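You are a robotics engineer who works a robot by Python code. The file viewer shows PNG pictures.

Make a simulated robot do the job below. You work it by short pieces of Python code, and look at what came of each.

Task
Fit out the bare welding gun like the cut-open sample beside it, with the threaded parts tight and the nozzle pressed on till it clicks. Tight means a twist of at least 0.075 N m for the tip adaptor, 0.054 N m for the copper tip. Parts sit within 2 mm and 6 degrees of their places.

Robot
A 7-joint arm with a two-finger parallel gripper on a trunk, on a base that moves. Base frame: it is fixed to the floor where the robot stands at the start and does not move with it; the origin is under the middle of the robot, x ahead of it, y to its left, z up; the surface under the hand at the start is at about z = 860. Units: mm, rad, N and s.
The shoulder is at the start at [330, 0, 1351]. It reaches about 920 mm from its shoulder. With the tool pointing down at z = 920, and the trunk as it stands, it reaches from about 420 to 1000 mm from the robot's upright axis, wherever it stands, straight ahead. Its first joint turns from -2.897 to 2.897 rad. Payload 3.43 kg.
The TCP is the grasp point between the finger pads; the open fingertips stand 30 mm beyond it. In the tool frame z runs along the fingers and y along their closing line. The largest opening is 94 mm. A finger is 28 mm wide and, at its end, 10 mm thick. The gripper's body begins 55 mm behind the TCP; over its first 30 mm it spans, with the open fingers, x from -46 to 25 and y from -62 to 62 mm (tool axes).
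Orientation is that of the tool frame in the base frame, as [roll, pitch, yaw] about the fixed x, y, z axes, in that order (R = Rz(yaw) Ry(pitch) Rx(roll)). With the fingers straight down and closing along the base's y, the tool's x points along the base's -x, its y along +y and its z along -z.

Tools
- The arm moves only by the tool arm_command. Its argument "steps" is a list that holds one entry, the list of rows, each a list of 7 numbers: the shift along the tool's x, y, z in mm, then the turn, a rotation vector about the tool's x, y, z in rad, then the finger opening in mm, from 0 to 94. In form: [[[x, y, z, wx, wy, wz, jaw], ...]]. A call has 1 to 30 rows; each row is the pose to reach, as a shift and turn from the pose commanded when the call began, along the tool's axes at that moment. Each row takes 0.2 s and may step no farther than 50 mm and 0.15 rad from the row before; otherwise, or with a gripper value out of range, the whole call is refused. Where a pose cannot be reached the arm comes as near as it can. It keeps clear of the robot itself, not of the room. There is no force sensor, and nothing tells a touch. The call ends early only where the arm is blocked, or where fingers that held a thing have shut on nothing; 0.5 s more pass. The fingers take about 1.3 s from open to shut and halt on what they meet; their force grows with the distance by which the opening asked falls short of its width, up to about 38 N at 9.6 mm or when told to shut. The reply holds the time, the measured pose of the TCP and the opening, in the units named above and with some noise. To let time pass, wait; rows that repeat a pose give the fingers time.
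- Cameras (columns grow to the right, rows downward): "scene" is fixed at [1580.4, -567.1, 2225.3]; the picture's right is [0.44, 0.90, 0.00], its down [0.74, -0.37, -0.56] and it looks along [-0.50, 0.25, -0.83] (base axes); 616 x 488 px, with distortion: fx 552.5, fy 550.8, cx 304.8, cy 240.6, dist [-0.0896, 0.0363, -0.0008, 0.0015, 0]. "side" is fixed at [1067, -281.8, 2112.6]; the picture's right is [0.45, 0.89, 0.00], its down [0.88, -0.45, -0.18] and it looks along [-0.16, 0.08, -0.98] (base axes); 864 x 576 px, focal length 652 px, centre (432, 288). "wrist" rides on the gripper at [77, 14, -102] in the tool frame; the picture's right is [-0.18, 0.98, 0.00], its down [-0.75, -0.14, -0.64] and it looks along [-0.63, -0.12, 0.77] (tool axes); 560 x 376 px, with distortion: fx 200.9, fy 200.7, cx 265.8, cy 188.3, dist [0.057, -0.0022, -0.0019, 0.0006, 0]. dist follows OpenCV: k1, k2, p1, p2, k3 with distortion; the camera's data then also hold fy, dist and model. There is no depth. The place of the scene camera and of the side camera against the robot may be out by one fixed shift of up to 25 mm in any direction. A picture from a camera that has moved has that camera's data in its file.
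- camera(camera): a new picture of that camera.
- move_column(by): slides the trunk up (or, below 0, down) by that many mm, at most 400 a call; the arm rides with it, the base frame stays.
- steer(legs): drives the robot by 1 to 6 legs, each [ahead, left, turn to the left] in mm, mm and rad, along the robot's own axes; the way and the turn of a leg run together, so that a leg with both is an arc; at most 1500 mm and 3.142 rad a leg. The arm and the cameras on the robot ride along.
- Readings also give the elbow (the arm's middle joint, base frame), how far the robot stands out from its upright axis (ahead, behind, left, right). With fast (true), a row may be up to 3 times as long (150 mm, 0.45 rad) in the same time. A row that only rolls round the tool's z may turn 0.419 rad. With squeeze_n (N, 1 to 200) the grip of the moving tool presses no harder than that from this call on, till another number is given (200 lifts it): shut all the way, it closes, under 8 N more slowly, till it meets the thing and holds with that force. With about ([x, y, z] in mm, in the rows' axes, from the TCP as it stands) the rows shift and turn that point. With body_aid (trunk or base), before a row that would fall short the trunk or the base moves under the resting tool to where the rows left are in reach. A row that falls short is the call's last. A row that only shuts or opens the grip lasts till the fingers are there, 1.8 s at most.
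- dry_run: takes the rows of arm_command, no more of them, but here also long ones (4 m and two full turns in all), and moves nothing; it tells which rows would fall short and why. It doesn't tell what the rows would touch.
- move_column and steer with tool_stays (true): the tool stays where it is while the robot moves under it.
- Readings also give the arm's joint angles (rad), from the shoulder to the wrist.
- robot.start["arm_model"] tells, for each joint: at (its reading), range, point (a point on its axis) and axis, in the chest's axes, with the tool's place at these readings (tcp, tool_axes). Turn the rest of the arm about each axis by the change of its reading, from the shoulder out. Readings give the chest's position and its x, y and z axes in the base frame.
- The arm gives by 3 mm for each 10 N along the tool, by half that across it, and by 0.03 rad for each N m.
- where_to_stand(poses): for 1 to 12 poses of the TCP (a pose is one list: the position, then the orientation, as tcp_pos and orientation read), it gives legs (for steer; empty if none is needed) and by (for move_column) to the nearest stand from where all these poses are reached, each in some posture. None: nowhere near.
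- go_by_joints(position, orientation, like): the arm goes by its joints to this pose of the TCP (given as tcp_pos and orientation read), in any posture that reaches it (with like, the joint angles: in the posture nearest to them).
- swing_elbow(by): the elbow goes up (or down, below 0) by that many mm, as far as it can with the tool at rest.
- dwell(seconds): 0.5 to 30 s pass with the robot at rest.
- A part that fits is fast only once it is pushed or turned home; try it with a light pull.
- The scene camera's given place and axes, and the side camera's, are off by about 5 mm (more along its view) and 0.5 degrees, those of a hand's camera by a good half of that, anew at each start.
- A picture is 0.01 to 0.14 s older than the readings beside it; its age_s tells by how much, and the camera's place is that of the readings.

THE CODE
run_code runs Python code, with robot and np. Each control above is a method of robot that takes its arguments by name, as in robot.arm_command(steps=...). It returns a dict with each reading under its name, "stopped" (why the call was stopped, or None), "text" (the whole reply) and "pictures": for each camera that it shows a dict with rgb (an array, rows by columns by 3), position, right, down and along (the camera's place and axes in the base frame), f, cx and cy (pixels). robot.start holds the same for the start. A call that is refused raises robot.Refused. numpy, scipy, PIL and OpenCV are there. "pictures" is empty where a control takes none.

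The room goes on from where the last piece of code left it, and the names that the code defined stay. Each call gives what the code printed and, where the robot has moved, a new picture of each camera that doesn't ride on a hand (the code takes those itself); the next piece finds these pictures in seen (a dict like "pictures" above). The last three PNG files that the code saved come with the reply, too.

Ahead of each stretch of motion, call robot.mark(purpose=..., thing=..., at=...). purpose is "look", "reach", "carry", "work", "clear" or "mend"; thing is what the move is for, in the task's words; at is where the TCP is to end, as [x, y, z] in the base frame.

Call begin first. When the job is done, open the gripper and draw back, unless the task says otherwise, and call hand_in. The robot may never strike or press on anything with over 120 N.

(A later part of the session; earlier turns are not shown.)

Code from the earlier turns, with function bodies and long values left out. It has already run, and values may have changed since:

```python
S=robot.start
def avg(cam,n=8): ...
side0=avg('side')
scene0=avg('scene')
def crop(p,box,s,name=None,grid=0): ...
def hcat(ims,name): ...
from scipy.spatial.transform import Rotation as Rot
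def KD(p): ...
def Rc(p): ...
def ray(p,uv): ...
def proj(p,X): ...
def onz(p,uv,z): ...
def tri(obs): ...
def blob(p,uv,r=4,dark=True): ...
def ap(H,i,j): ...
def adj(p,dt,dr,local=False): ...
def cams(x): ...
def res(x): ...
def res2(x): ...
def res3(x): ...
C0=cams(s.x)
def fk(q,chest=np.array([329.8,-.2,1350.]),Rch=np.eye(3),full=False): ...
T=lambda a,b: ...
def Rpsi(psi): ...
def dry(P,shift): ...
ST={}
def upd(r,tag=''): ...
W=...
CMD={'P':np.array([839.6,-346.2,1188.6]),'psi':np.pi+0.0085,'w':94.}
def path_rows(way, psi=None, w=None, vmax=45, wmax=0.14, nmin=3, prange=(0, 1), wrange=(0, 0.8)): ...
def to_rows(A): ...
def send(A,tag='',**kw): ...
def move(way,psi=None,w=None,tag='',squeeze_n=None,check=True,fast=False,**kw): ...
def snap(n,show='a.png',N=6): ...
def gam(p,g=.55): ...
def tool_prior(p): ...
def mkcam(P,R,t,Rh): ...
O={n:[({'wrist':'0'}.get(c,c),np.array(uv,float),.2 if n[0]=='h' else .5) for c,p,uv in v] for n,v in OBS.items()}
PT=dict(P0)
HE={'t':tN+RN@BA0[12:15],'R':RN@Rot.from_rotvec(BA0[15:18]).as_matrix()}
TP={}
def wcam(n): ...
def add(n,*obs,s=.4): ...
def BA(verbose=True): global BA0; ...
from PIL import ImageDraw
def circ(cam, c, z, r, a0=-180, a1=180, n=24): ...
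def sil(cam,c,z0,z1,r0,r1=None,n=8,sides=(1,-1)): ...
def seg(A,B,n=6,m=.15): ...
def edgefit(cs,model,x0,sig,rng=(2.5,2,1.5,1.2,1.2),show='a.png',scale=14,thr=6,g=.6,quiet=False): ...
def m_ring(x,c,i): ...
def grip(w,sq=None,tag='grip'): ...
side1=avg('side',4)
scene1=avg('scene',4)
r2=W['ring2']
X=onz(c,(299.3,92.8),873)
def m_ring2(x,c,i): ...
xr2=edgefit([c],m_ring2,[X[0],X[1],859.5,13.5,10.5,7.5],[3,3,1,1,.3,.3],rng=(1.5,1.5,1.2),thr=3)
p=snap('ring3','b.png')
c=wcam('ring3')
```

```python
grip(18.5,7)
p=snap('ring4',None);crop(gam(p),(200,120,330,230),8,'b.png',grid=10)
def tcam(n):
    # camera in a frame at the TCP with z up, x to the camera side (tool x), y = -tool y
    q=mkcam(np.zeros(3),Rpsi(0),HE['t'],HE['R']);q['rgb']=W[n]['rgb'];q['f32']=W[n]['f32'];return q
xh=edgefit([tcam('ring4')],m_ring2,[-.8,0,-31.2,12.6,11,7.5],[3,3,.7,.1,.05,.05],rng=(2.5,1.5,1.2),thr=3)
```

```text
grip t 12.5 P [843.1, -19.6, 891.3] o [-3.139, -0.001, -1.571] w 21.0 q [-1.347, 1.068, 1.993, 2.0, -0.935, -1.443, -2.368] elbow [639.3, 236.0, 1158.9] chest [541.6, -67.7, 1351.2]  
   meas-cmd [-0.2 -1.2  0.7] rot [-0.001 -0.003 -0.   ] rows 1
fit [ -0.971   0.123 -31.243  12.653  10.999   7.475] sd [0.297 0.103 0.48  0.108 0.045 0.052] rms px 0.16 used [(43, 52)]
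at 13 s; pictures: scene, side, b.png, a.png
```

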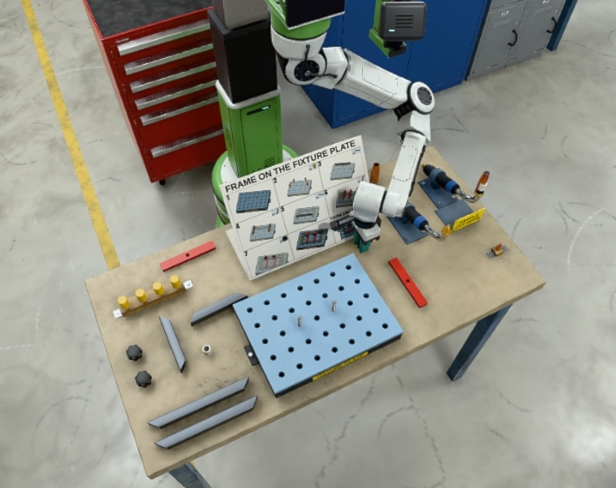

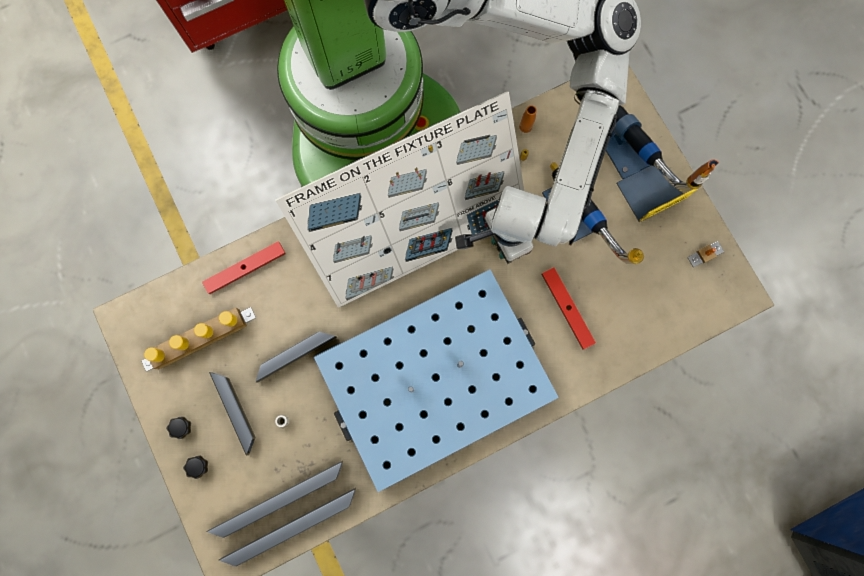

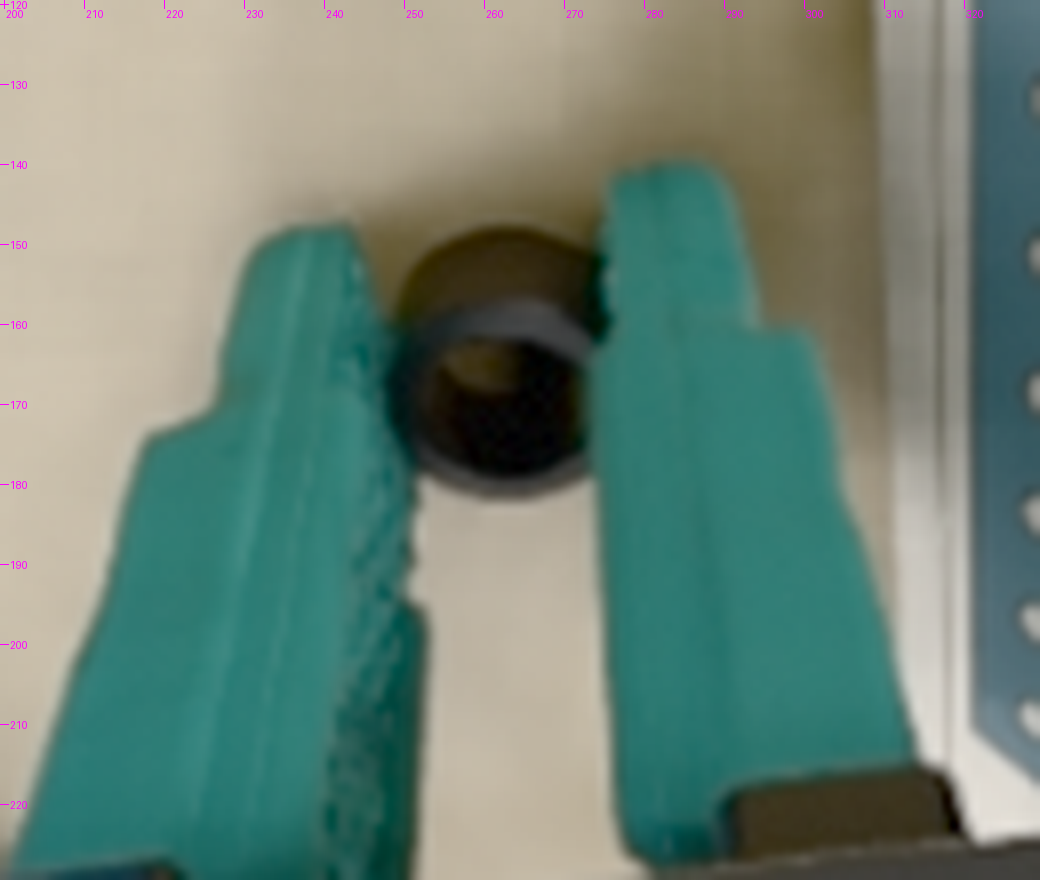

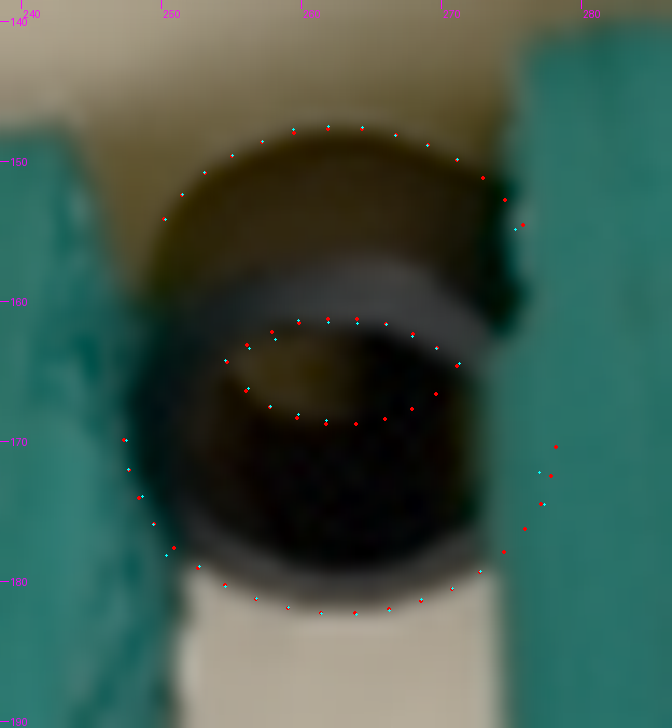

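```python
robot.mark(purpose='carry',thing='black insulator ring for the welding gun',at=[989,144,1062])
move([[845,-18,990],[900,30,1125],[989.3,143.6,1130],[989.3,143.6,1107]],vmax=42,tag='over stud')
p=snap('g1','b.png');print(tool_prior(p)[0])
crop(gam(p,.8),(215,100,315,190),11,'a.png',grid=10)
```

```text
over stud t 15.8 P [991.2, 145.1, 1106.8] o [-3.139, -0.001, -1.571] w 21.0 q [-1.258, 1.393, 1.477, 1.592, -1.393, -1.665, -1.88] elbow [684.4, 272.4, 1286.8] chest [540.4, -66.3, 1350.1]  
   meas-cmd [ 1.9  1.5 -0.2] rot [-0.001 -0.003 -0.   ] rows 14
[ 991.163  145.09  1106.639]
at 16 s; pictures: scene, side, b.png, a.png
```

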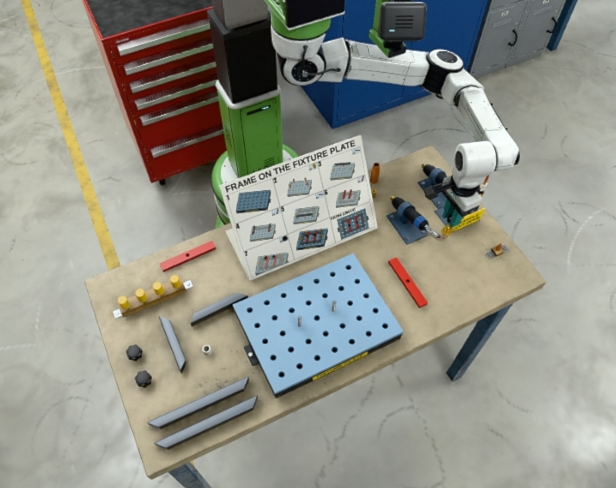

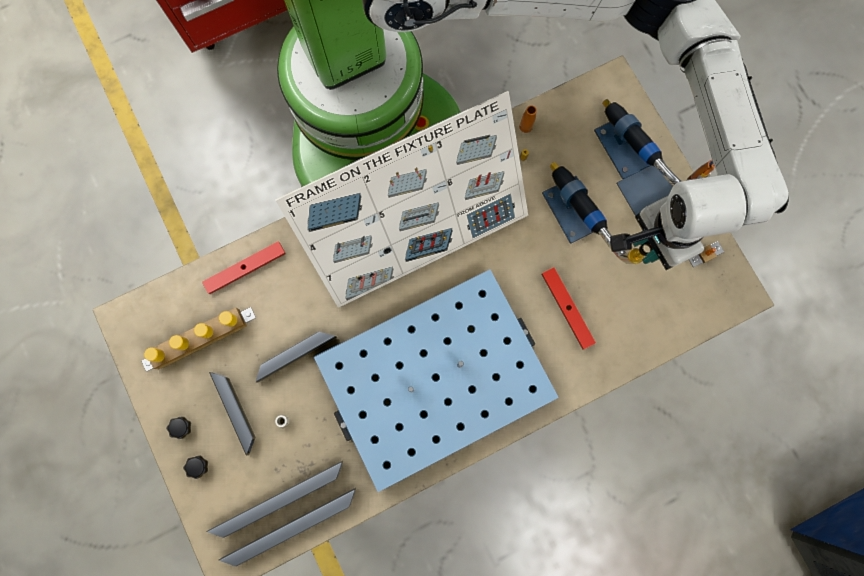

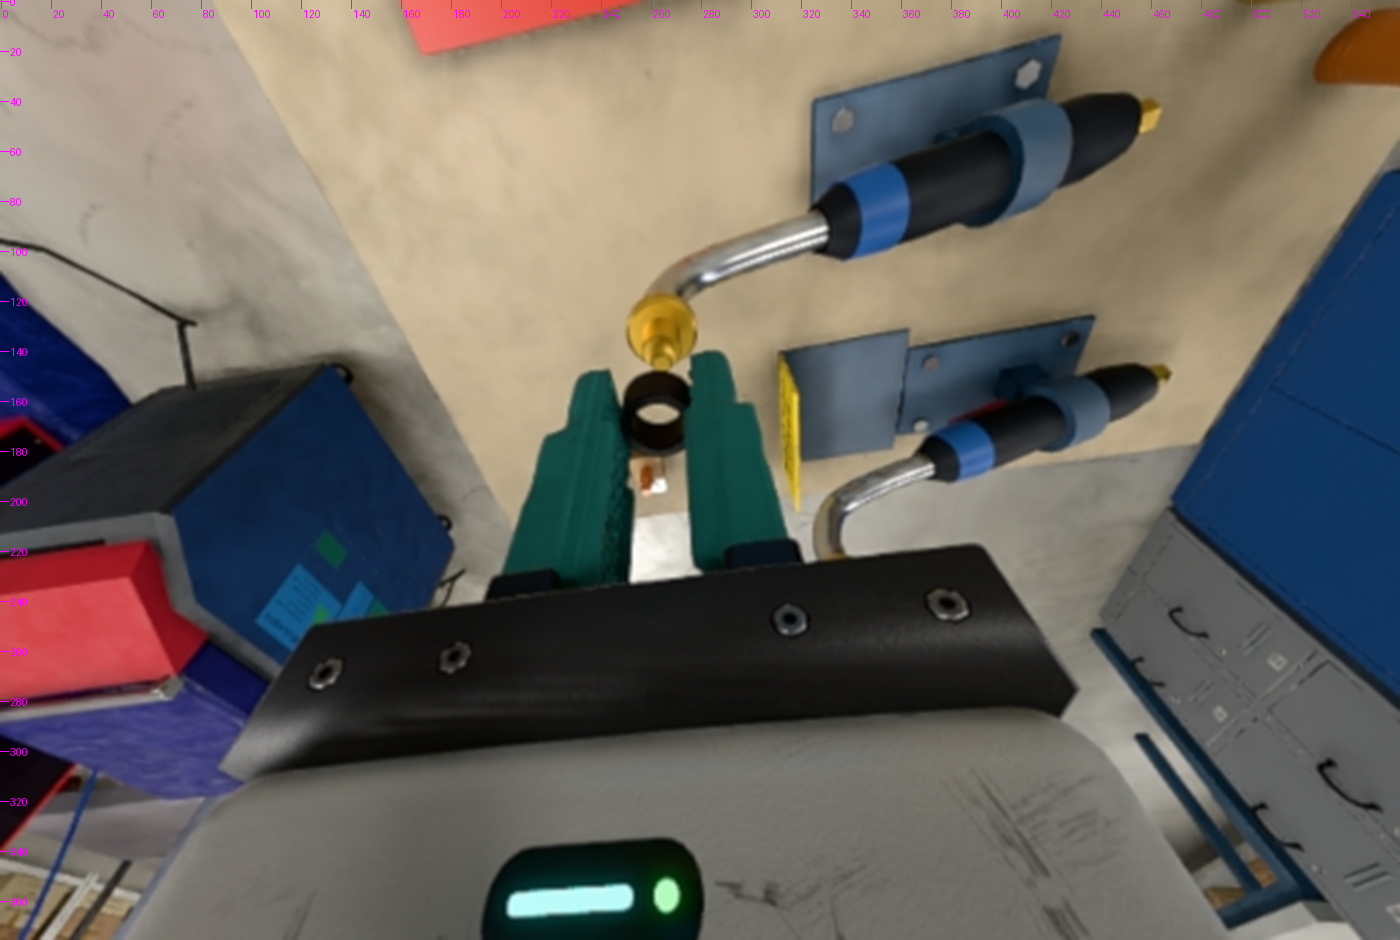

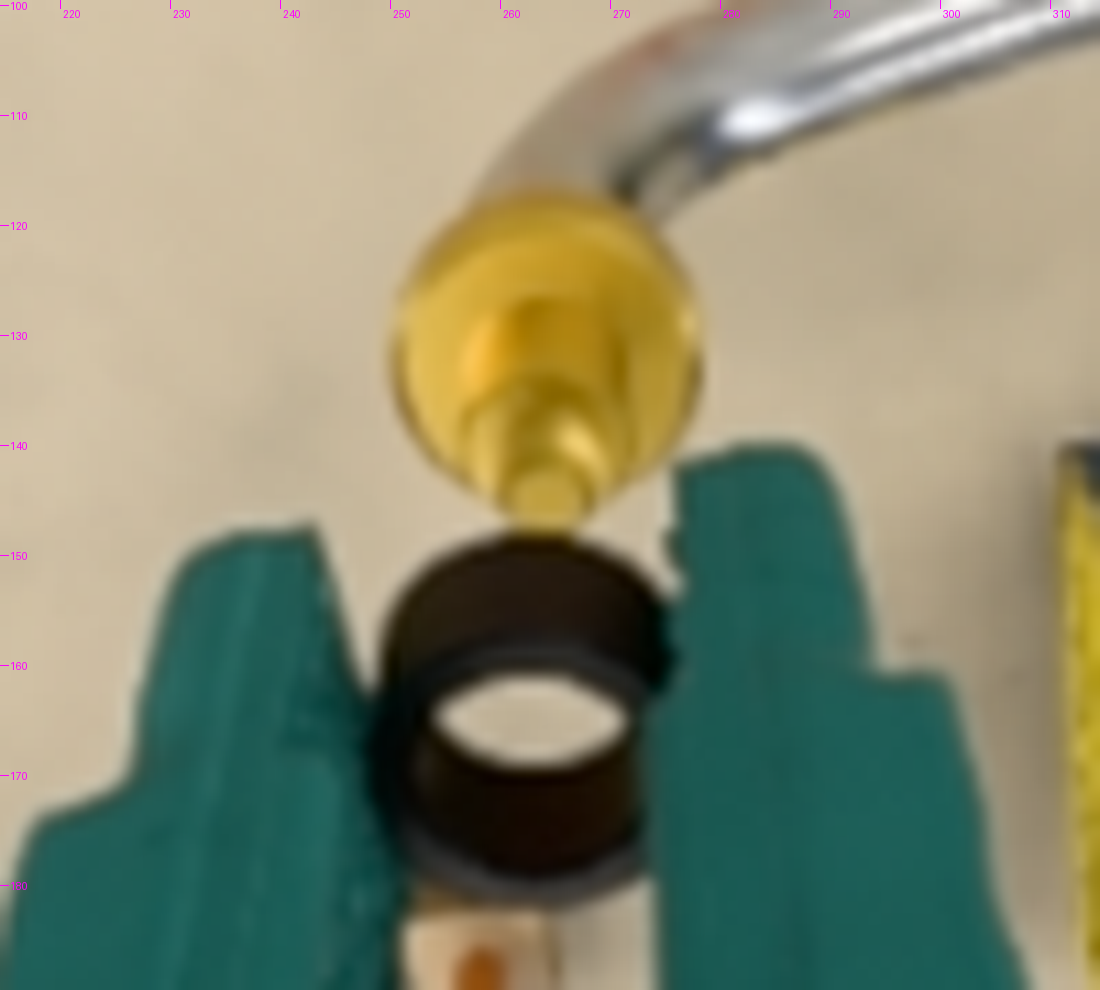

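```python
add('gp1',('g1',(324.1,39.6)),s=.7)
add('stud',('g1',(264.3,145.4)),s=.3)
add('bolt1',('g1',blob(W['g1'],(336.8,48),7,False)),('ring1',(262.6,205.3)),('side',blob(side0,(572,233.5),4,False)),('0',(453,158.3)))
add('bolt2',('g1',blob(W['g1'],(411,29),8,False)),('side',blob(side0,(550.5,194.5),4,False)))
add('bolt3',('g1',blob(W['g1'],(372,144.5),5,False)),('side',blob(side0,(625,169),4,False)),('scene',blob(scene0,(438.5,202.2),3,False)))
add('red2',('ring3',blob(W['ring3'],(102.3,243.6),9)));add('knob1',('ring3',(367.3,167.3)));add('knob2',('ring3',(361.4,203)))
BA(False);print(TP['g1'][0],PT['stud'],[(c,(proj(C0[c] if c in('side','scene') else wcam(c),PT['stud'])-uv).round(1)) for c,uv,_ in O['stud']])
def m_stud(x,c,i):
    cx,cy,zf,rf,tf,zt,rt,rb,zb=x
    if i==0: return np.concatenate([circ(c,x,zf,rf,80,145,10),circ(c,x,zf,rf,-145,-80,10),circ(c,x,zf-tf,rf,-70,70,16),circ(c,x,zt,rt,-100,100,10),circ(c,x,zf,rb,-40,40,5),sil(c,x,zf+3,zb-1,rb,n=4)])
    if i==1: return np.concatenate([circ(c,x,zf,rf,90,135,6),circ(c,x,zf,rf,-135,-90,6),circ(c,x,zf-tf,rf,-85,85,16),circ(c,x,zt,rt,110,250,6),sil(c,x,zf+7,zb-1,rb,n=3),sil(c,x,zb+4,zt-1,rt,n=3)])
    return np.concatenate([circ(c,x,zf,rf,90,130,6),circ(c,x,zf,rf,-130,-90,6),circ(c,x,zf-tf,rf,-85,85,12)])
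xs=edgefit([wcam('g1'),wcam('0'),C0['side'],C0['scene']],m_stud,[*PT['stud'][:2],1029.5,13,4,PT['stud'][2],3.8,7,1042],[2,2,2,1,1,2,.5,.5,.1],rng=(1.5,1.2,1),thr=3,scale=11)
def m_ring3(x,c,i):
    cx,cy,z0,h,ro,ri=x
    return np.concatenate([circ(c,x,z0+h,ro,145,215,10),circ(c,x,z0+h,ri,-45,45,10),circ(c,x,z0,ro,-55,55,14),circ(c,x,z0,ri,135,225,8)])
xh=edgefit([tcam('g1')],m_ring3,[-.97,0.1,-31.2,12.6,11,7.5],[3,3,.2,.3,.2,.2],rng=(1.5,1.2),thr=3,show=None)
Pg,Rg=TP['g1'];ringw=Pg+Rg@Rpsi(0).T@xh[:3];print('ring bottom',ringw,'offset',xs[:2]-ringw[:2])
```

```text
cost 76.0983846269308 {'pri': 0.68, 'pose': 0.49, '0': 0.31, 'a': 0.33, 'g1': 3.29, 'ring1': 0.32, 'ring2': 0.21, 'ring3': 0.42, 'side': 0.87, 'scene': 0.57, 'fing': 1.0, 'pl': 0.1}
he t [ 79.062  16.525 -99.628] sd [0.267 0.667 1.103] rot [0.303 2.573 4.802] [1.511 1.56  1.31 ] finger [-0.349  0.845 -0.257]
[ 990.447  144.551 1106.414] [ 989.658  145.44  1051.3  ] [('side', array([ 0.7, -0.5])), ('scene', array([-0.1, -0.5])), ('0', array([ 0. , -0.1])), ('g1', array([-0.1, -0.1]))]
fit [ 989.646  145.313 1029.029   13.337    6.041 1052.102    4.054    6.897 1042.   ] sd [0.061 0.119 0.253 0.074 0.34  0.331 0.119 0.101 0.1  ] rms px 0.43 used [(51, 59), (45, 46), (19, 24), (24, 24)]
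fit [ -1.006   0.226 -31.194  12.784  10.937   7.577] sd [0.164 0.082 0.199 0.278 0.103 0.086] rms px 0.15 used [(41, 42)]
ring bottom [ 990.691  145.576 1075.221] offset [-1.045 -0.263]
at 16 s; pictures: a.png
```

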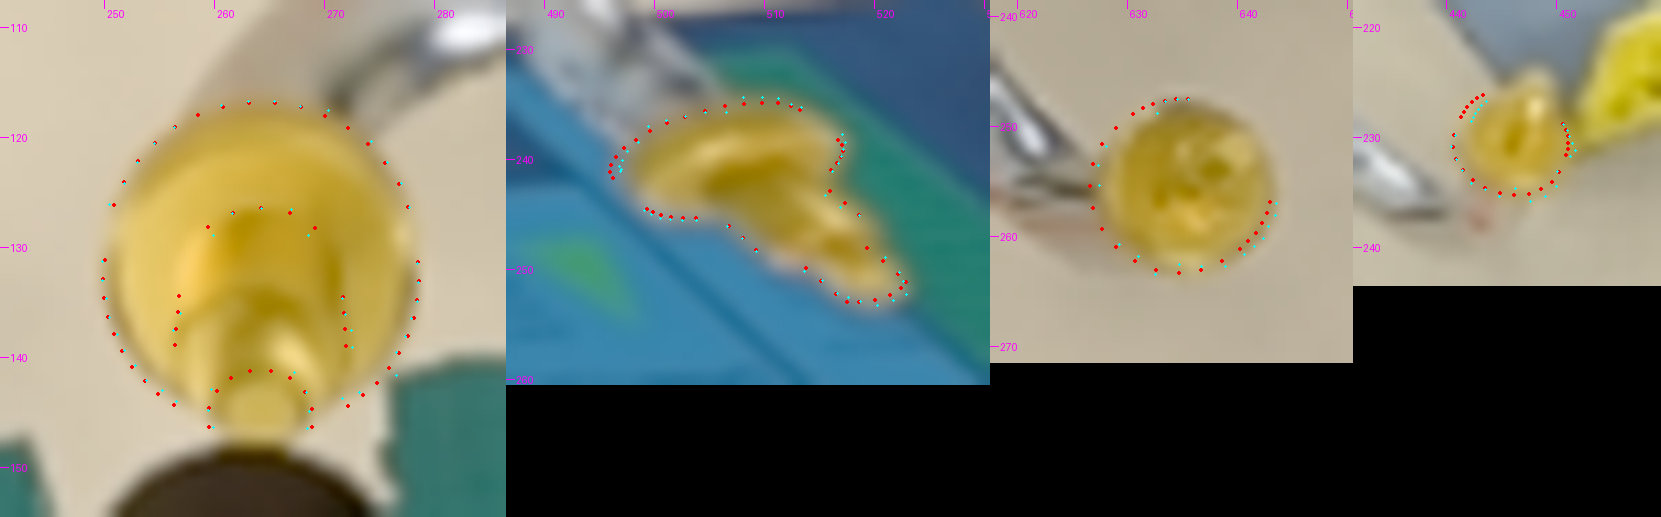

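```python
def gc(c): return C0[c] if c in('side','scene') else wcam(c)
for n in ['gp1','bolt1','bolt2','bolt3','red2','knob1','knob2']:
    print(n,PT[n],[(c,uv.round(1).tolist(),(proj(gc(c),PT[n])-uv).round(1).tolist()) for c,uv,_ in O[n]])
hcat([crop(W['g1'],(315,5,435,180),6,grid=10),crop(side0,(535,115,645,250),7,grid=10)],'a.png')
```

```text
gp1 [899.52  106.526 861.989] [('side', [570.3, 243.0], [-0.5, 0.4]), ('scene', [406.4, 244.0], [-0.4, 0.2]), ('ring1', [249.4, 195.8], [-0.2, 0.1]), ('0', [443.5, 162.3], [-0.8, 0.1]), ('a', [539.7, 49.0], [0.3, -0.2]), ('g1', [324.1, 39.6], [0.3, 0.6])]
bolt1 [885.13  116.61  870.974] [('g1', [336.6, 47.0], [0.1, 0.5]), ('ring1', [262.6, 205.3], [-0.3, -0.1]), ('side', [572.6, 234.2], [-0.9, -0.5]), ('0', [453.0, 158.3], [-0.2, 0.3])]
bolt2 [793.849 117.796 867.658] [('g1', [410.9, 29.0], [-0.1, -0.2]), ('side', [549.5, 195.0], [0.2, -0.3])]
bolt3 [817.968 285.71  867.441] [('g1', [366.4, 151.7], [2.8, -3.0]), ('side', [624.6, 168.8], [3.2, 0.2]), ('scene', [438.7, 202.2], [1.9, 0.5])]
red2 [1011.189   38.387  871.048] [('side', [568.3, 307.2], [-0.1, 0.1]), ('scene', [407.1, 280.8], [0.2, -0.1]), ('a', [461.9, 125.1], [0.1, 0.2]), ('ring1', [125.2, 168.9], [-0.1, -0.1]), ('ring2', [99.9, 204.3], [0.1, -0.1]), ('ring3', [102.2, 243.7], [0.0, 0.1])]
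knob1 [786.53  -29.846 903.231] [('side', [485.0, 218.8], [-0.3, -0.1]), ('ring1', [385.3, 36.2], [-0.0, 0.0]), ('ring2', [471.3, 45.2], [-0.1, -0.1]), ('ring3', [367.3, 167.3], [0.1, 0.2])]
knob2 [786.976  -4.508 903.499] [('side', [496.7, 212.8], [-0.3, 0.4]), ('ring1', [375.5, 87.1], [0.3, 0.1]), ('ring2', [441.2, 116.8], [0.1, 0.2]), ('ring3', [361.4, 203.0], [-0.3, -0.2])]
at 16 s; pictures: a.png
```

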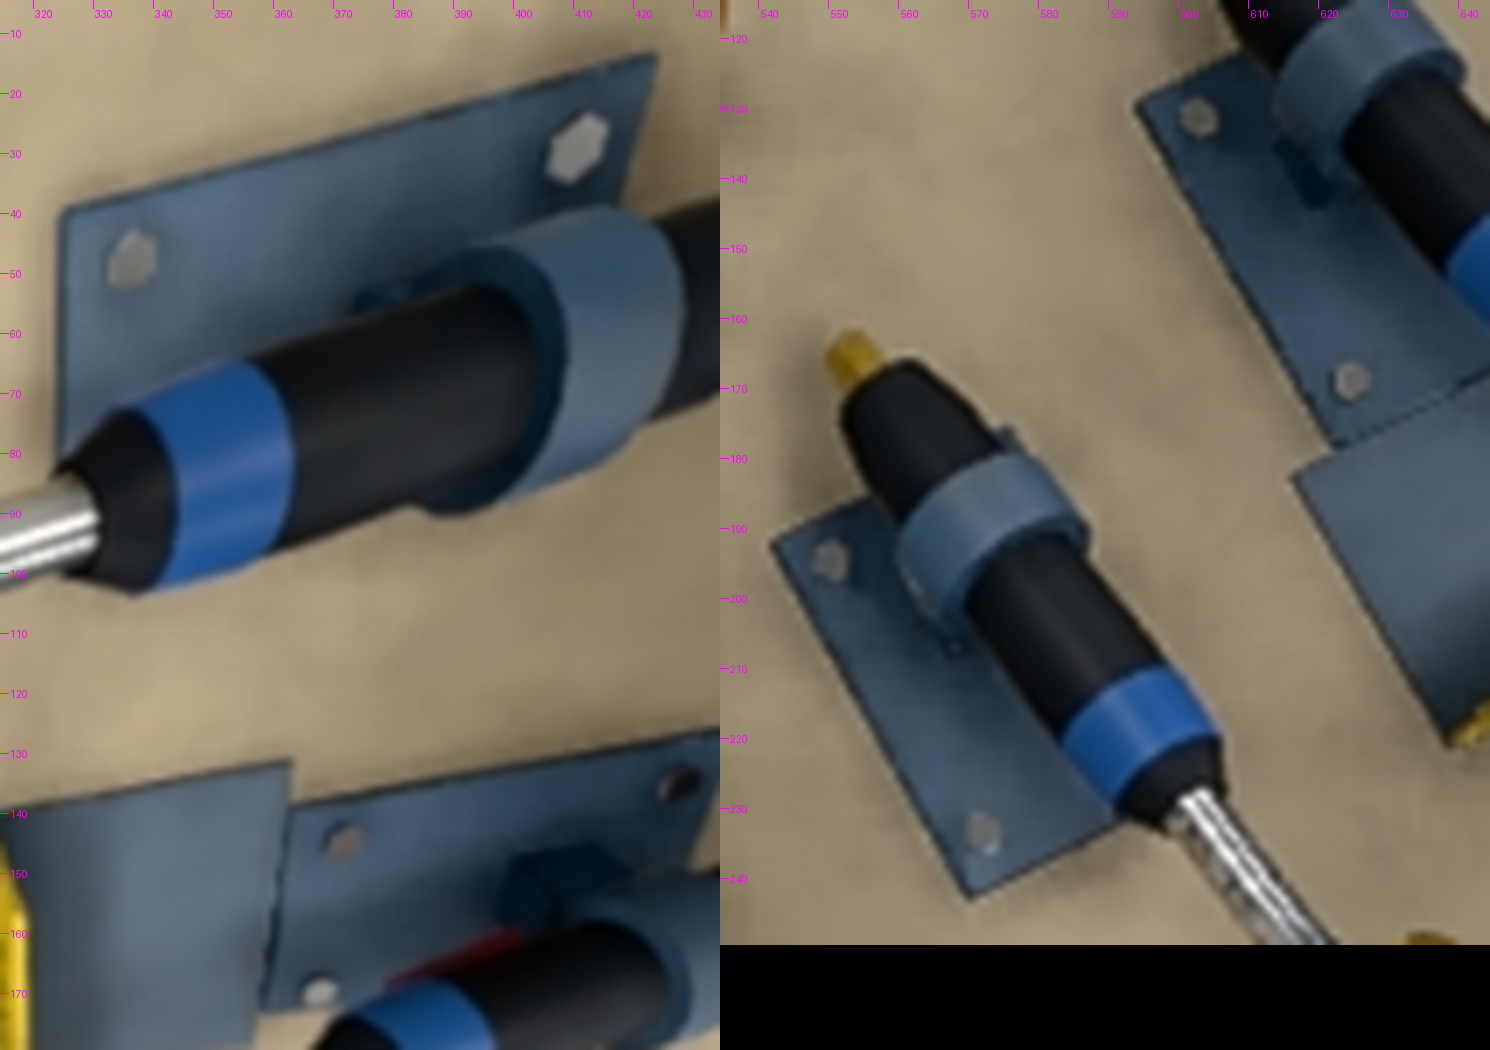

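```python
O['bolt3'][0]=('g1',np.array([372,144.4]),.4);O['bolt1'][0]=('g1',np.array([336.5,47.9]),.4);O['bolt1'][2]=('side',np.array([572.2,233.4]),.4);O['bolt2'][1]=('side',np.array([550.3,194.7]),.4)
BA(False);print(TP['g1'][0],PT['stud'],[(c,(proj(gc(c),PT['stud'])-uv).round(1)) for c,uv,_ in O['stud']])
xs=edgefit([wcam('g1'),wcam('0'),C0['side'],C0['scene']],m_stud,[*PT['stud'][:2],1029,13.3,6,PT['stud'][2],3.8,6.9,1042],[2,2,2,1,1,2,.5,.5,.1],rng=(1.5,1.2,1),thr=3,show=None)
xr3=edgefit([wcam('ring2'),wcam('ring3')],m_ring2,xr2,[3,3,3,1,.5,.5],rng=(2,1.5,1.2),thr=3,show=None);zb=xr3[2]-TP['ring3'][0][2];print('ring bottom in hand',zb)
xh=edgefit([tcam('g1')],m_ring3,[-.97,0.1,zb,12.6,11,7.5],[3,3,.2,.3,.2,.2],rng=(1.5,1.2),thr=3,show=None)
Pg,Rg=TP['g1'];ringw=Pg+Rg@Rpsi(0).T@xh[:3];print('ring bottom',ringw,'offset',xs[:2]-ringw[:2])
```

```text
cost 28.20749819675362 {'pri': 0.65, 'pose': 0.36, '0': 0.29, 'a': 0.35, 'g1': 0.45, 'ring1': 0.26, 'ring2': 0.21, 'ring3': 0.41, 'side': 0.31, 'scene': 0.3, 'fing': 0.96, 'pl': 0.08}
he t [ 79.398  16.712 -99.821] sd [0.264 0.663 1.093] rot [-0.816  1.833  4.591] [1.464 1.536 1.278] finger [-0.3    0.946 -0.213]
[ 990.699  144.754 1106.591] [ 989.868  145.593 1051.464] [('side', array([ 1. , -0.3])), ('scene', array([ 0.2, -0.4])), ('0', array([-0.,  0.])), ('g1', array([-0. , -0.2]))]
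fit [ 989.897  145.54  1029.023   13.357    6.231 1051.755    4.131    6.82  1042.   ] sd [0.056 0.112 0.238 0.069 0.322 0.296 0.114 0.104 0.1  ] rms px 0.39 used [(55, 59), (44, 46), (22, 24), (23, 24)]
fit [843.489 -17.84  859.573  12.4    11.056   7.452] sd [0.032 0.063 0.19  0.252 0.044 0.07 ] rms px 0.21 used [(52, 52), (51, 52)]
ring bottom in hand -31.235611471701304
fit [ -0.983   0.223 -31.226  12.804  10.962   7.6  ] sd [0.166 0.082 0.199 0.285 0.104 0.089] rms px 0.15 used [(41, 42)]
ring bottom [ 990.946  145.766 1075.366] offset [-1.049 -0.226]
at 16 s; pictures: none, as the robot has not moved
```

```python
xy=CMD['P'][:2]+(xs[:2]-ringw[:2])
move([[*xy,1092],[*xy,1076.5]],vmax=12,tag='ring low')
p=snap('g2',None);print(tool_prior(p)[0])
crop(gam(p,.8),(215,110,315,200),10,'b.png',grid=10)
def m_fl(x,c,i):
    cx,cy,zf,rf=x
    return np.concatenate([circ(c,x,zf-xs[4],rf,-65,65,24)])
xf=edgefit([wcam('g2')],m_fl,xs[:4],[2,2,.01,.05],rng=(2,1.5,1),thr=3)
xh=edgefit([tcam('g2')],m_ring3,xh,[3,3,.1,.1,.1,.1],rng=(1.5,1.2),thr=3,show=None)
Pg,Rg=tool_prior(p);ringw=Pg+Rg@Rpsi(0).T@xh[:3];print('ring bottom',ringw,'offset',xf[:2]-ringw[:2],'by readings',xs[:2]-ringw[:2])
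```

```text
ring low t 16.9 P [989.9, 143.6, 1077.1] o [-3.139, -0.001, -1.571] w 21.0 q [-1.264, 1.356, 1.522, 1.587, -1.356, -1.62, -1.876] elbow [685.6, 269.4, 1272.5] chest [541.3, -66.5, 1350.8]  
   meas-cmd [1.649 0.226 0.6  ] rot [-0.001 -0.003 -0.   ] rows 4
[ 990.054  143.622 1076.744]
fit [ 990.523  146.181 1029.023   13.351] sd [0.079 0.087 0.01  0.049] rms px 0.17 used [(24, 24)]
fit [ -0.985   0.292 -31.222  12.806  10.994   7.623] sd [0.092 0.083 0.1   0.094 0.055 0.063] rms px 0.22 used [(38, 42)]
ring bottom [ 990.407  144.59  1045.522] offset [0.116 1.59 ] by readings [-0.51  0.95]
at 17 s; pictures: scene, side, b.png, a.png
```

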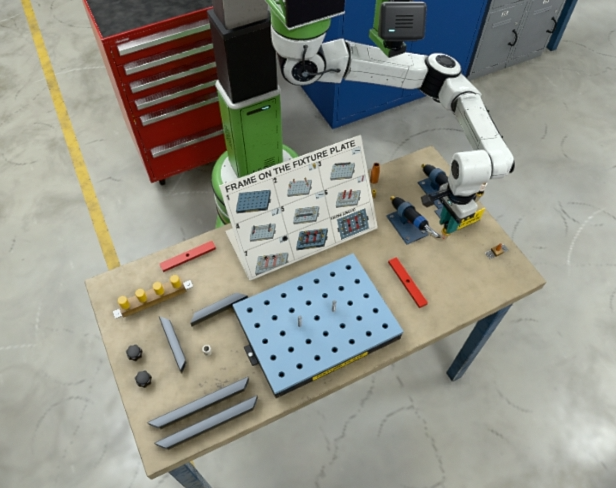

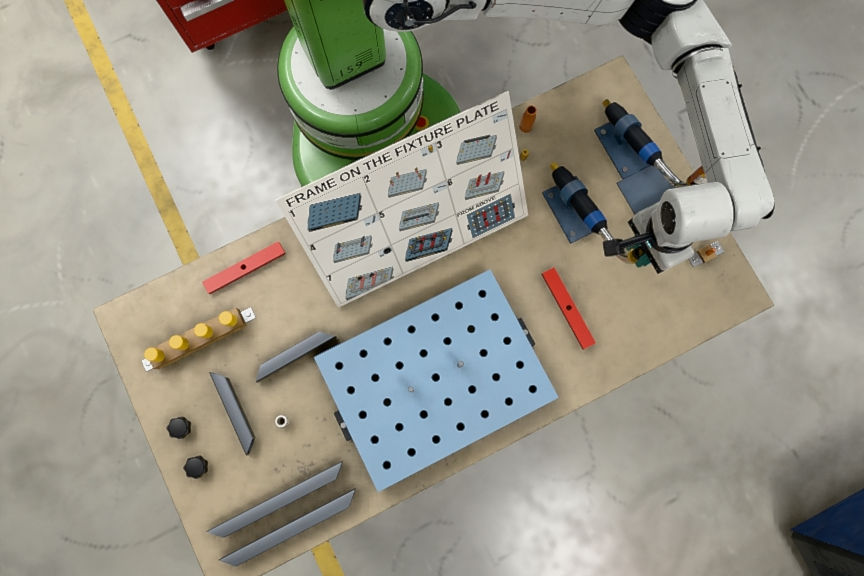

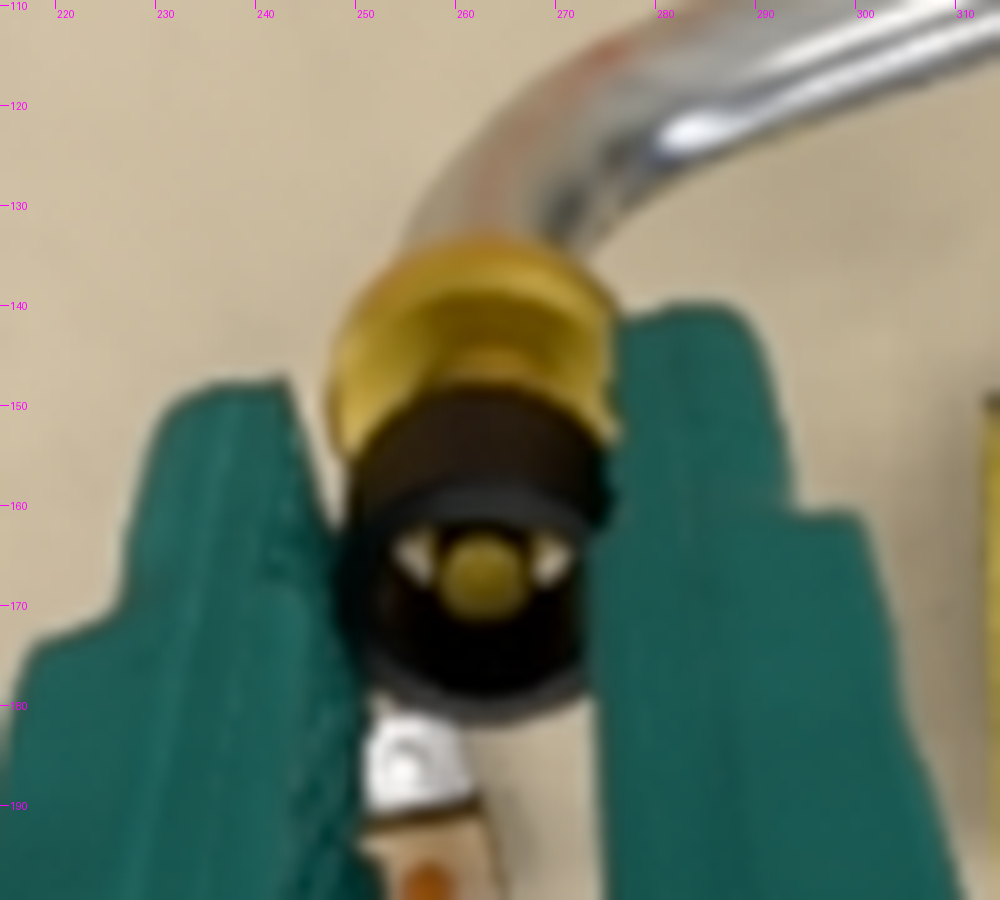

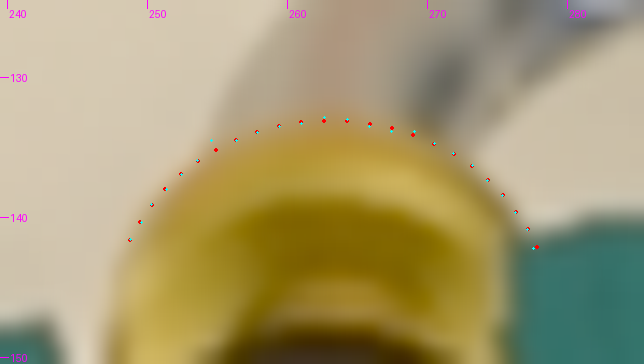

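```python
xt=edgefit([wcam('g2')],lambda x,c,i:circ(c,x,x[2],x[3]),[*onz(wcam('g2'),(262.7,167.2),1051.7),3.2],[2,2,.01,.5],rng=(1.2,1),thr=3,show=None)
print('by stud top',xt[:2]-ringw[:2])
d=np.mean([xt[:2]-ringw[:2],xf[:2]-ringw[:2],xs[:2]-ringw[:2]],0);print(d)
xy=CMD['P'][:2]+d
send(np.array([[*xy,z,CMD['psi'],CMD['w']] for z in (1076,1074.5,1072,1069,1066,1063,1061,1059.4)]),'ring on')
p=snap('g3',None);print(tool_prior(p)[0])
crop(gam(p,.8),(215,110,315,200),10,'b.png',grid=10)
xf=edgefit([wcam('g3')],m_fl,xs[:4],[2,2,.01,.05],rng=(2,1.5,1),thr=3,show=None)
xh=edgefit([tcam('g3')],m_ring3,xh,[3,3,1,.1,.1,.1],rng=(1.5,1.2),thr=3)
Pg,Rg=tool_prior(p);ringw=Pg+Rg@Rpsi(0).T@xh[:3];print('ring bottom',ringw,'offset',xf[:2]-ringw[:2],'by readings',xs[:2]-ringw[:2])
```

```text
fit [ 990.651  146.585 1051.7      3.33 ] sd [0.089 0.069 0.01  0.054] rms px 0.28 used [(22, 24)]
by stud top [0.244 1.995]
[-0.05   1.512]
ring on t 18.9 P [989.0, 145.6, 1059.3] o [-3.137, 0.002, -1.568] w 21.0 q [-1.269, 1.33, 1.538, 1.58, -1.326, -1.6, -1.866] elbow [682.3, 265.8, 1263.2] chest [541.4, -66.5, 1350.8]  
   meas-cmd [ 0.799  0.714 -0.1  ] rot [ 0.002 -0.005  0.003] rows 8
[ 989.217  145.592 1059.538]
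fit [ 989.701  145.931 1029.023   13.352] sd [0.097 0.083 0.01  0.05 ] rms px 0.2 used [(21, 24)]
fit [  0.276   0.188 -30.335  12.864  11.208   6.999] sd [0.852 0.216 1.327 0.123 0.169 0.113] rms px 0.36 used [(33, 42)]
ring bottom [ 989.577  145.393 1029.204] offset [0.125 0.538] by readings [0.32  0.147]
at 19 s; pictures: scene, side, b.png, a.png
```

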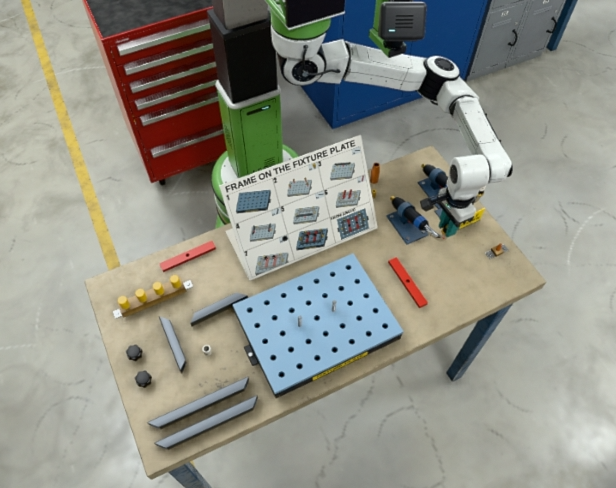

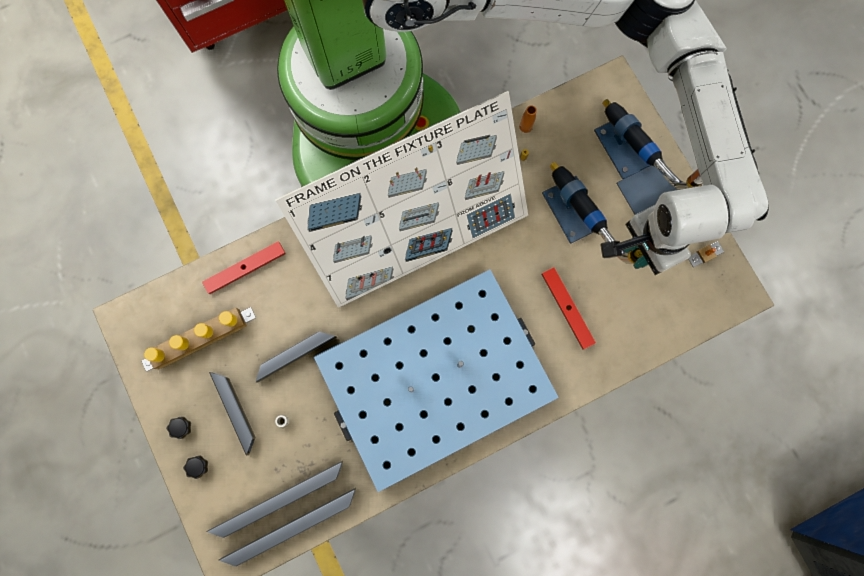

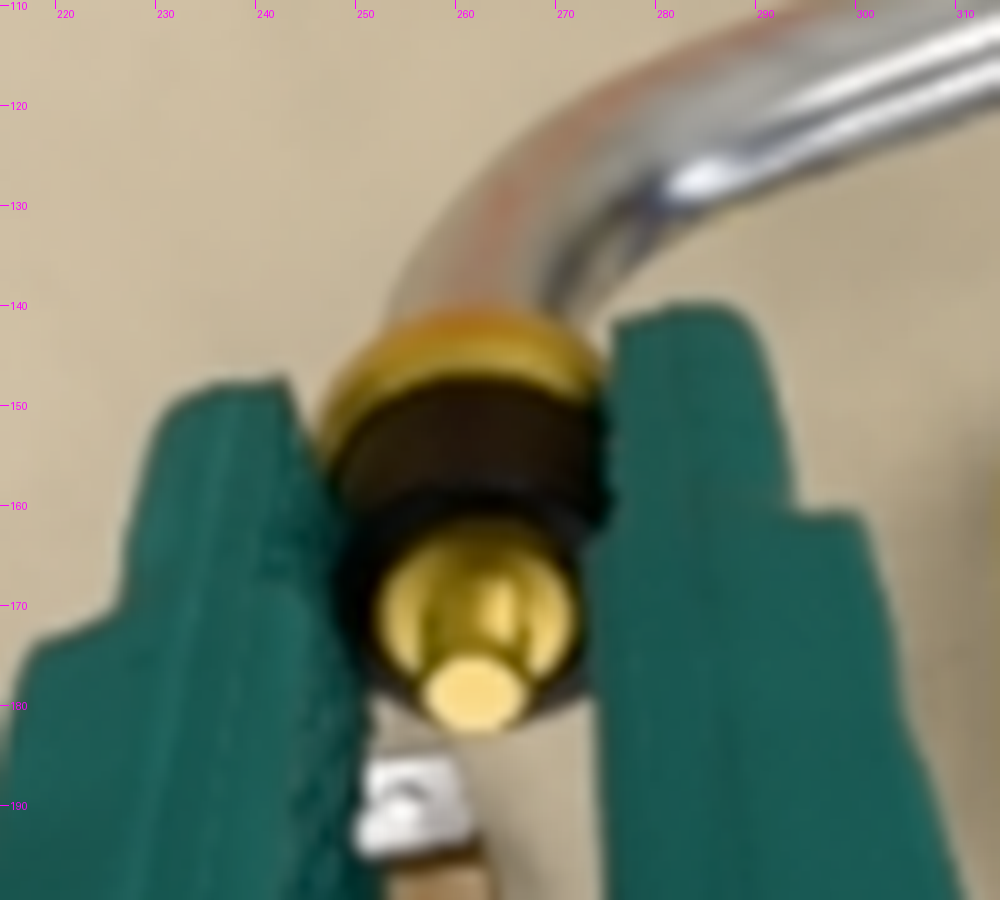

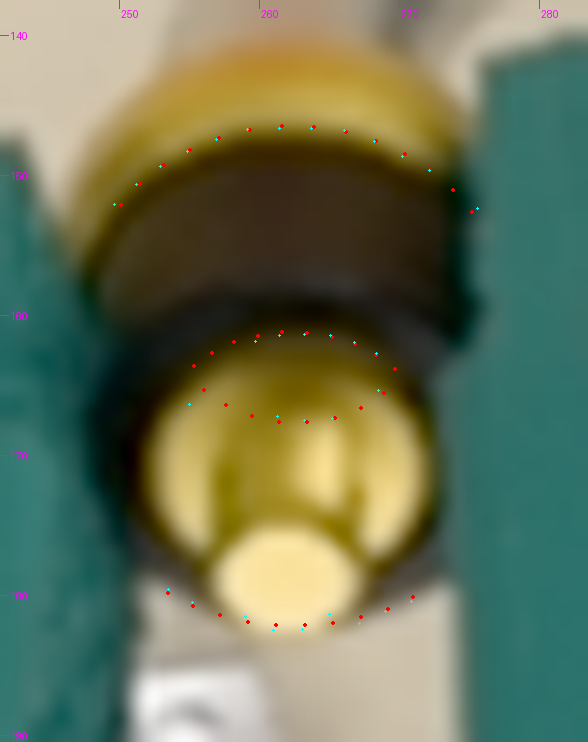

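```python
CH=np.array([541.,-66.8,1350.7]);RCH=Rot.from_euler('z',.0075).as_matrix()
def ik_step(q,P,R):
    q=np.array(q,float)
    for it in range(6):
        p,r,pts,ax=fk(q,CH,RCH,True)
        e=np.r_[(P-p)/1000,Rot.from_matrix(R@r.T).as_rotvec()]
        J=np.r_[np.cross(ax,(p-pts)/1000).T,ax.T];q+=np.linalg.pinv(J)@e
    return q
def sim(A,q=None):
    q=np.array(ST['r']['joint angles']) if q is None else q;Q=[]
    for a in A:q=ik_step(q,a[:3],Rpsi(a[3]));Q.append(q)
    return np.array(Q)
def boxpts(x,y,z,n=7):
    g=np.stack(np.meshgrid(np.linspace(*x,n),np.linspace(*y,n),np.linspace(*z,n)),-1).reshape(-1,3);return g
def cylpts(A,B,r,n=10,m=20):
    d=(B-A)/np.linalg.norm(B-A);u=np.cross(d,[.3,.5,.8]);u/=np.linalg.norm(u);v=np.cross(d,u);a=np.linspace(0,2*np.pi,m,endpoint=False)
    return (A+np.linspace(0,1,n)[:,None,None]*(B-A)+r*(np.cos(a)[:,None]*u+np.sin(a)[:,None]*v)[None]).reshape(-1,3)
def body(q,w):
    p,R,pts,ax=fk(q,CH,RCH,True);t=lambda g:p+g@R.T;wc=pts[5];el=pts[3]
    side=-ax[5]
    return dict(fing=t(boxpts((-14,14),(-w/2-12,w/2+12),(-55,30))),body=t(boxpts((-25,25),(-54,54),(-130,-55))),box=t(boxpts((-46,-25),(-22,22),(-95,-55))),cam=t(boxpts((60,105),(-2,36),(-130,-85))),
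      fl=cylpts(p-R[:,2]*125,wc,38),j6=cylpts(wc-side*40,wc+side*98,40),fore=cylpts(wc+side*65,pts[4]+side*40,42,14),elbow=cylpts(el-ax[3]*60,el+ax[3]*60,48),upper=cylpts(pts[1],el,55,20))
bA=np.array([659,0,1131.]);bB=np.array([811,0,864.]);bu=(bB-bA)/np.linalg.norm(bB-bA);bn=np.array([-bu[2],0,bu[0]]);bL=np.linalg.norm(bB-bA)
def d_board(X):
    a=(X-bA)@bu;n=(X-bA)@bn
    return np.sqrt(np.maximum(0,np.maximum(-a,a-bL))**2+np.maximum(0,np.maximum(n,-6-n))**2+np.maximum(0,np.maximum(X[:,1]-58.5,-361-X[:,1]))**2)
def d_cap(X,A,B,r):
    A=np.array(A,float);B=np.array(B,float);t=np.clip((X-A)@(B-A)/((B-A)@(B-A)),0,1);return np.linalg.norm(X-A-t[:,None]*(B-A),axis=1)-r
OB=dict(board=d_board,noz=lambda X:d_cap(X,[641,144,860],[641,144,932],13),gun=lambda X:np.minimum(d_cap(X,[770,146,897],[890,146,940],28),d_cap(X,[910,146,950],[985,146,990],14)),
  stud=lambda X:d_cap(X,[990,145.6,990],[990,145.6,1040],13),samp=lambda X:np.minimum(d_cap(X,[921,305,990],[921,305,1100],14),d_cap(X,[700,305,897],[900,305,975],28)),pins=lambda X:np.minimum(d_cap(X,[1014,-304,900],[1014,-304,1000],6),d_cap(X,[1014,-204,900],[1014,-204,1000],6)))
def clearance(A,q=None):
    Q=sim(A,q);out={}
    for i,(q,a) in enumerate(zip(Q,A)):
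        for bn_,X in body(q,a[4]).items():
            for on,f in OB.items():
                d=f(X).min()
                if d<out.get((on,bn_),(40,))[0]:out[on,bn_]=(round(float(d),1),i)
    print(len(A),'rows; end q',Q[-1],'elbow',fk(Q[-1],CH,RCH,True)[2][3],'qmin',Q.min(0),'qmax',Q.max(0));print(sorted(out.items(),key=lambda k:k[1]))
# test the elbow prediction on the moves so far
sv=dict(CMD);CMD.update(P=np.array([839.6,-346.2,1188.6]),psi=np.pi+.0085)
print(sim(path_rows([[867,-20,1080],[867,26,1000],[867,26,945]],psi=1.5*np.pi),np.array(S['joint angles']))[-1],W['ring1']['q'])
CMD.update(P=W['ring4']['cmd'],psi=1.5*np.pi);print(sim(path_rows([[845,-18,990],[900,30,1125],[989.3,143.6,1130],[989.3,143.6,1107]]),W['ring4']['q'])[-1],W['g1']['q'])
CMD.update(sv)
A=path_rows([[988,145,1125],[900,140,1125],[697,135,1040],[697,128,965]],psi=np.pi/2,w=32);clearance(A)
CMD.update(P=A[-1,:3],psi=A[-1,3],w=32);q=sim(A)[-1];clearance(path_rows([[697,108,935],[697,108,901]]),q);CMD.update(sv)
print(PT['adap'],PT['bBR'],PT['bTL'],tri([(C0['side'],(510,92)),(C0['scene'],(360.5,134.3))]))
```

```text
[-1.459  0.992  1.765  2.014 -0.969 -1.66  -2.149] [-1.379  1.18   1.874  1.998 -1.093 -1.482 -2.267]
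[-1.26   1.397  1.488  1.596 -1.399 -1.657 -1.885] [-1.258  1.393  1.477  1.592 -1.393 -1.665 -1.88 ]
27 rows; end q [-1.943  1.47   2.124  2.283 -1.113 -1.235  1.131] elbow [ 434.181  286.032 1294.097] qmin [-1.987  1.331  1.509  1.578 -1.461 -1.653 -1.848] qmax [-1.268  1.47   2.124  2.324 -1.113 -1.235  1.131]
[(('stud', 'fing'), (-11.1, 0)), (('noz', 'fing'), (15.2, 25)), (('board', 'box'), (21.2, 22)), (('board', 'body'), (21.6, 19)), (('gun', 'fing'), (26.9, 0)), (('board', 'fl'), (32.9, 26)), (('board', 'j6'), (37.9, 26))]
3 rows; end q [-1.909  1.34   2.245  2.202 -0.95  -1.207  1.086] elbow [ 447.761  277.932 1243.31 ] qmin [-1.93   1.34   2.156  2.202 -1.064 -1.236  1.082] qmax [-1.909  1.434  2.245  2.276 -0.95  -1.207  1.103]
[(('board', 'box'), (4.9, 1)), (('board', 'j6'), (6.3, 2)), (('board', 'fl'), (11.6, 2)), (('noz', 'body'), (13.5, 2)), (('noz', 'fing'), (17.0, 0)), (('gun', 'fing'), (22.7, 1)), (('board', 'body'), (24.5, 2)), (('gun', 'body'), (35.3, 2)), (('board', 'fing'), (39.6, 1))]
[696.728 108.398 890.243] [810.456  57.918 865.254] [ 658.507 -359.803 1129.713] (array([ 664.236,   58.593, 1130.191]), array([1.429, 1.429]))
at 19 s; pictures: none, as the robot has not moved
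```

```python
sd=avg('side',3);sc=avg('scene',3)
q=np.array(ST['r']['joint angles']);p_,R_,pts,ax=fk(q,CH,RCH,True);print(p_-tool_prior(W['g3'])[0]);pts=pts-(p_-tool_prior(W['g3'])[0]);p_=tool_prior(W['g3'])[0]
wc=pts[5];X=np.r_[cylpts(wc+ax[5]*38.5,wc-ax[5]*38.5,38.5,2,60),cylpts(p_-R_[:,2]*135,p_-R_[:,2]*150,38,2,60)]
ims=[]
for im,c,sca in((sd,C0['side'],7),(sc,C0['scene'],10)):
    u=proj(c,X);b=[int(u[:,0].min()-20),int(u[:,1].min()-20),int(u[:,0].max()+25),int(u[:,1].max()+30)];I=crop(im,b,sca,grid=10);d=ImageDraw.Draw(I)
    for v in u:x,y=(v-b[:2]+.5)*sca;d.ellipse([x-1,y-1,x+1,y+1],fill=(255,0,0))
    ims.append(I)
hcat(ims,'a.png')
```

```text
[-0.137 -0.432  1.303]
at 19 s; pictures: a.png
```

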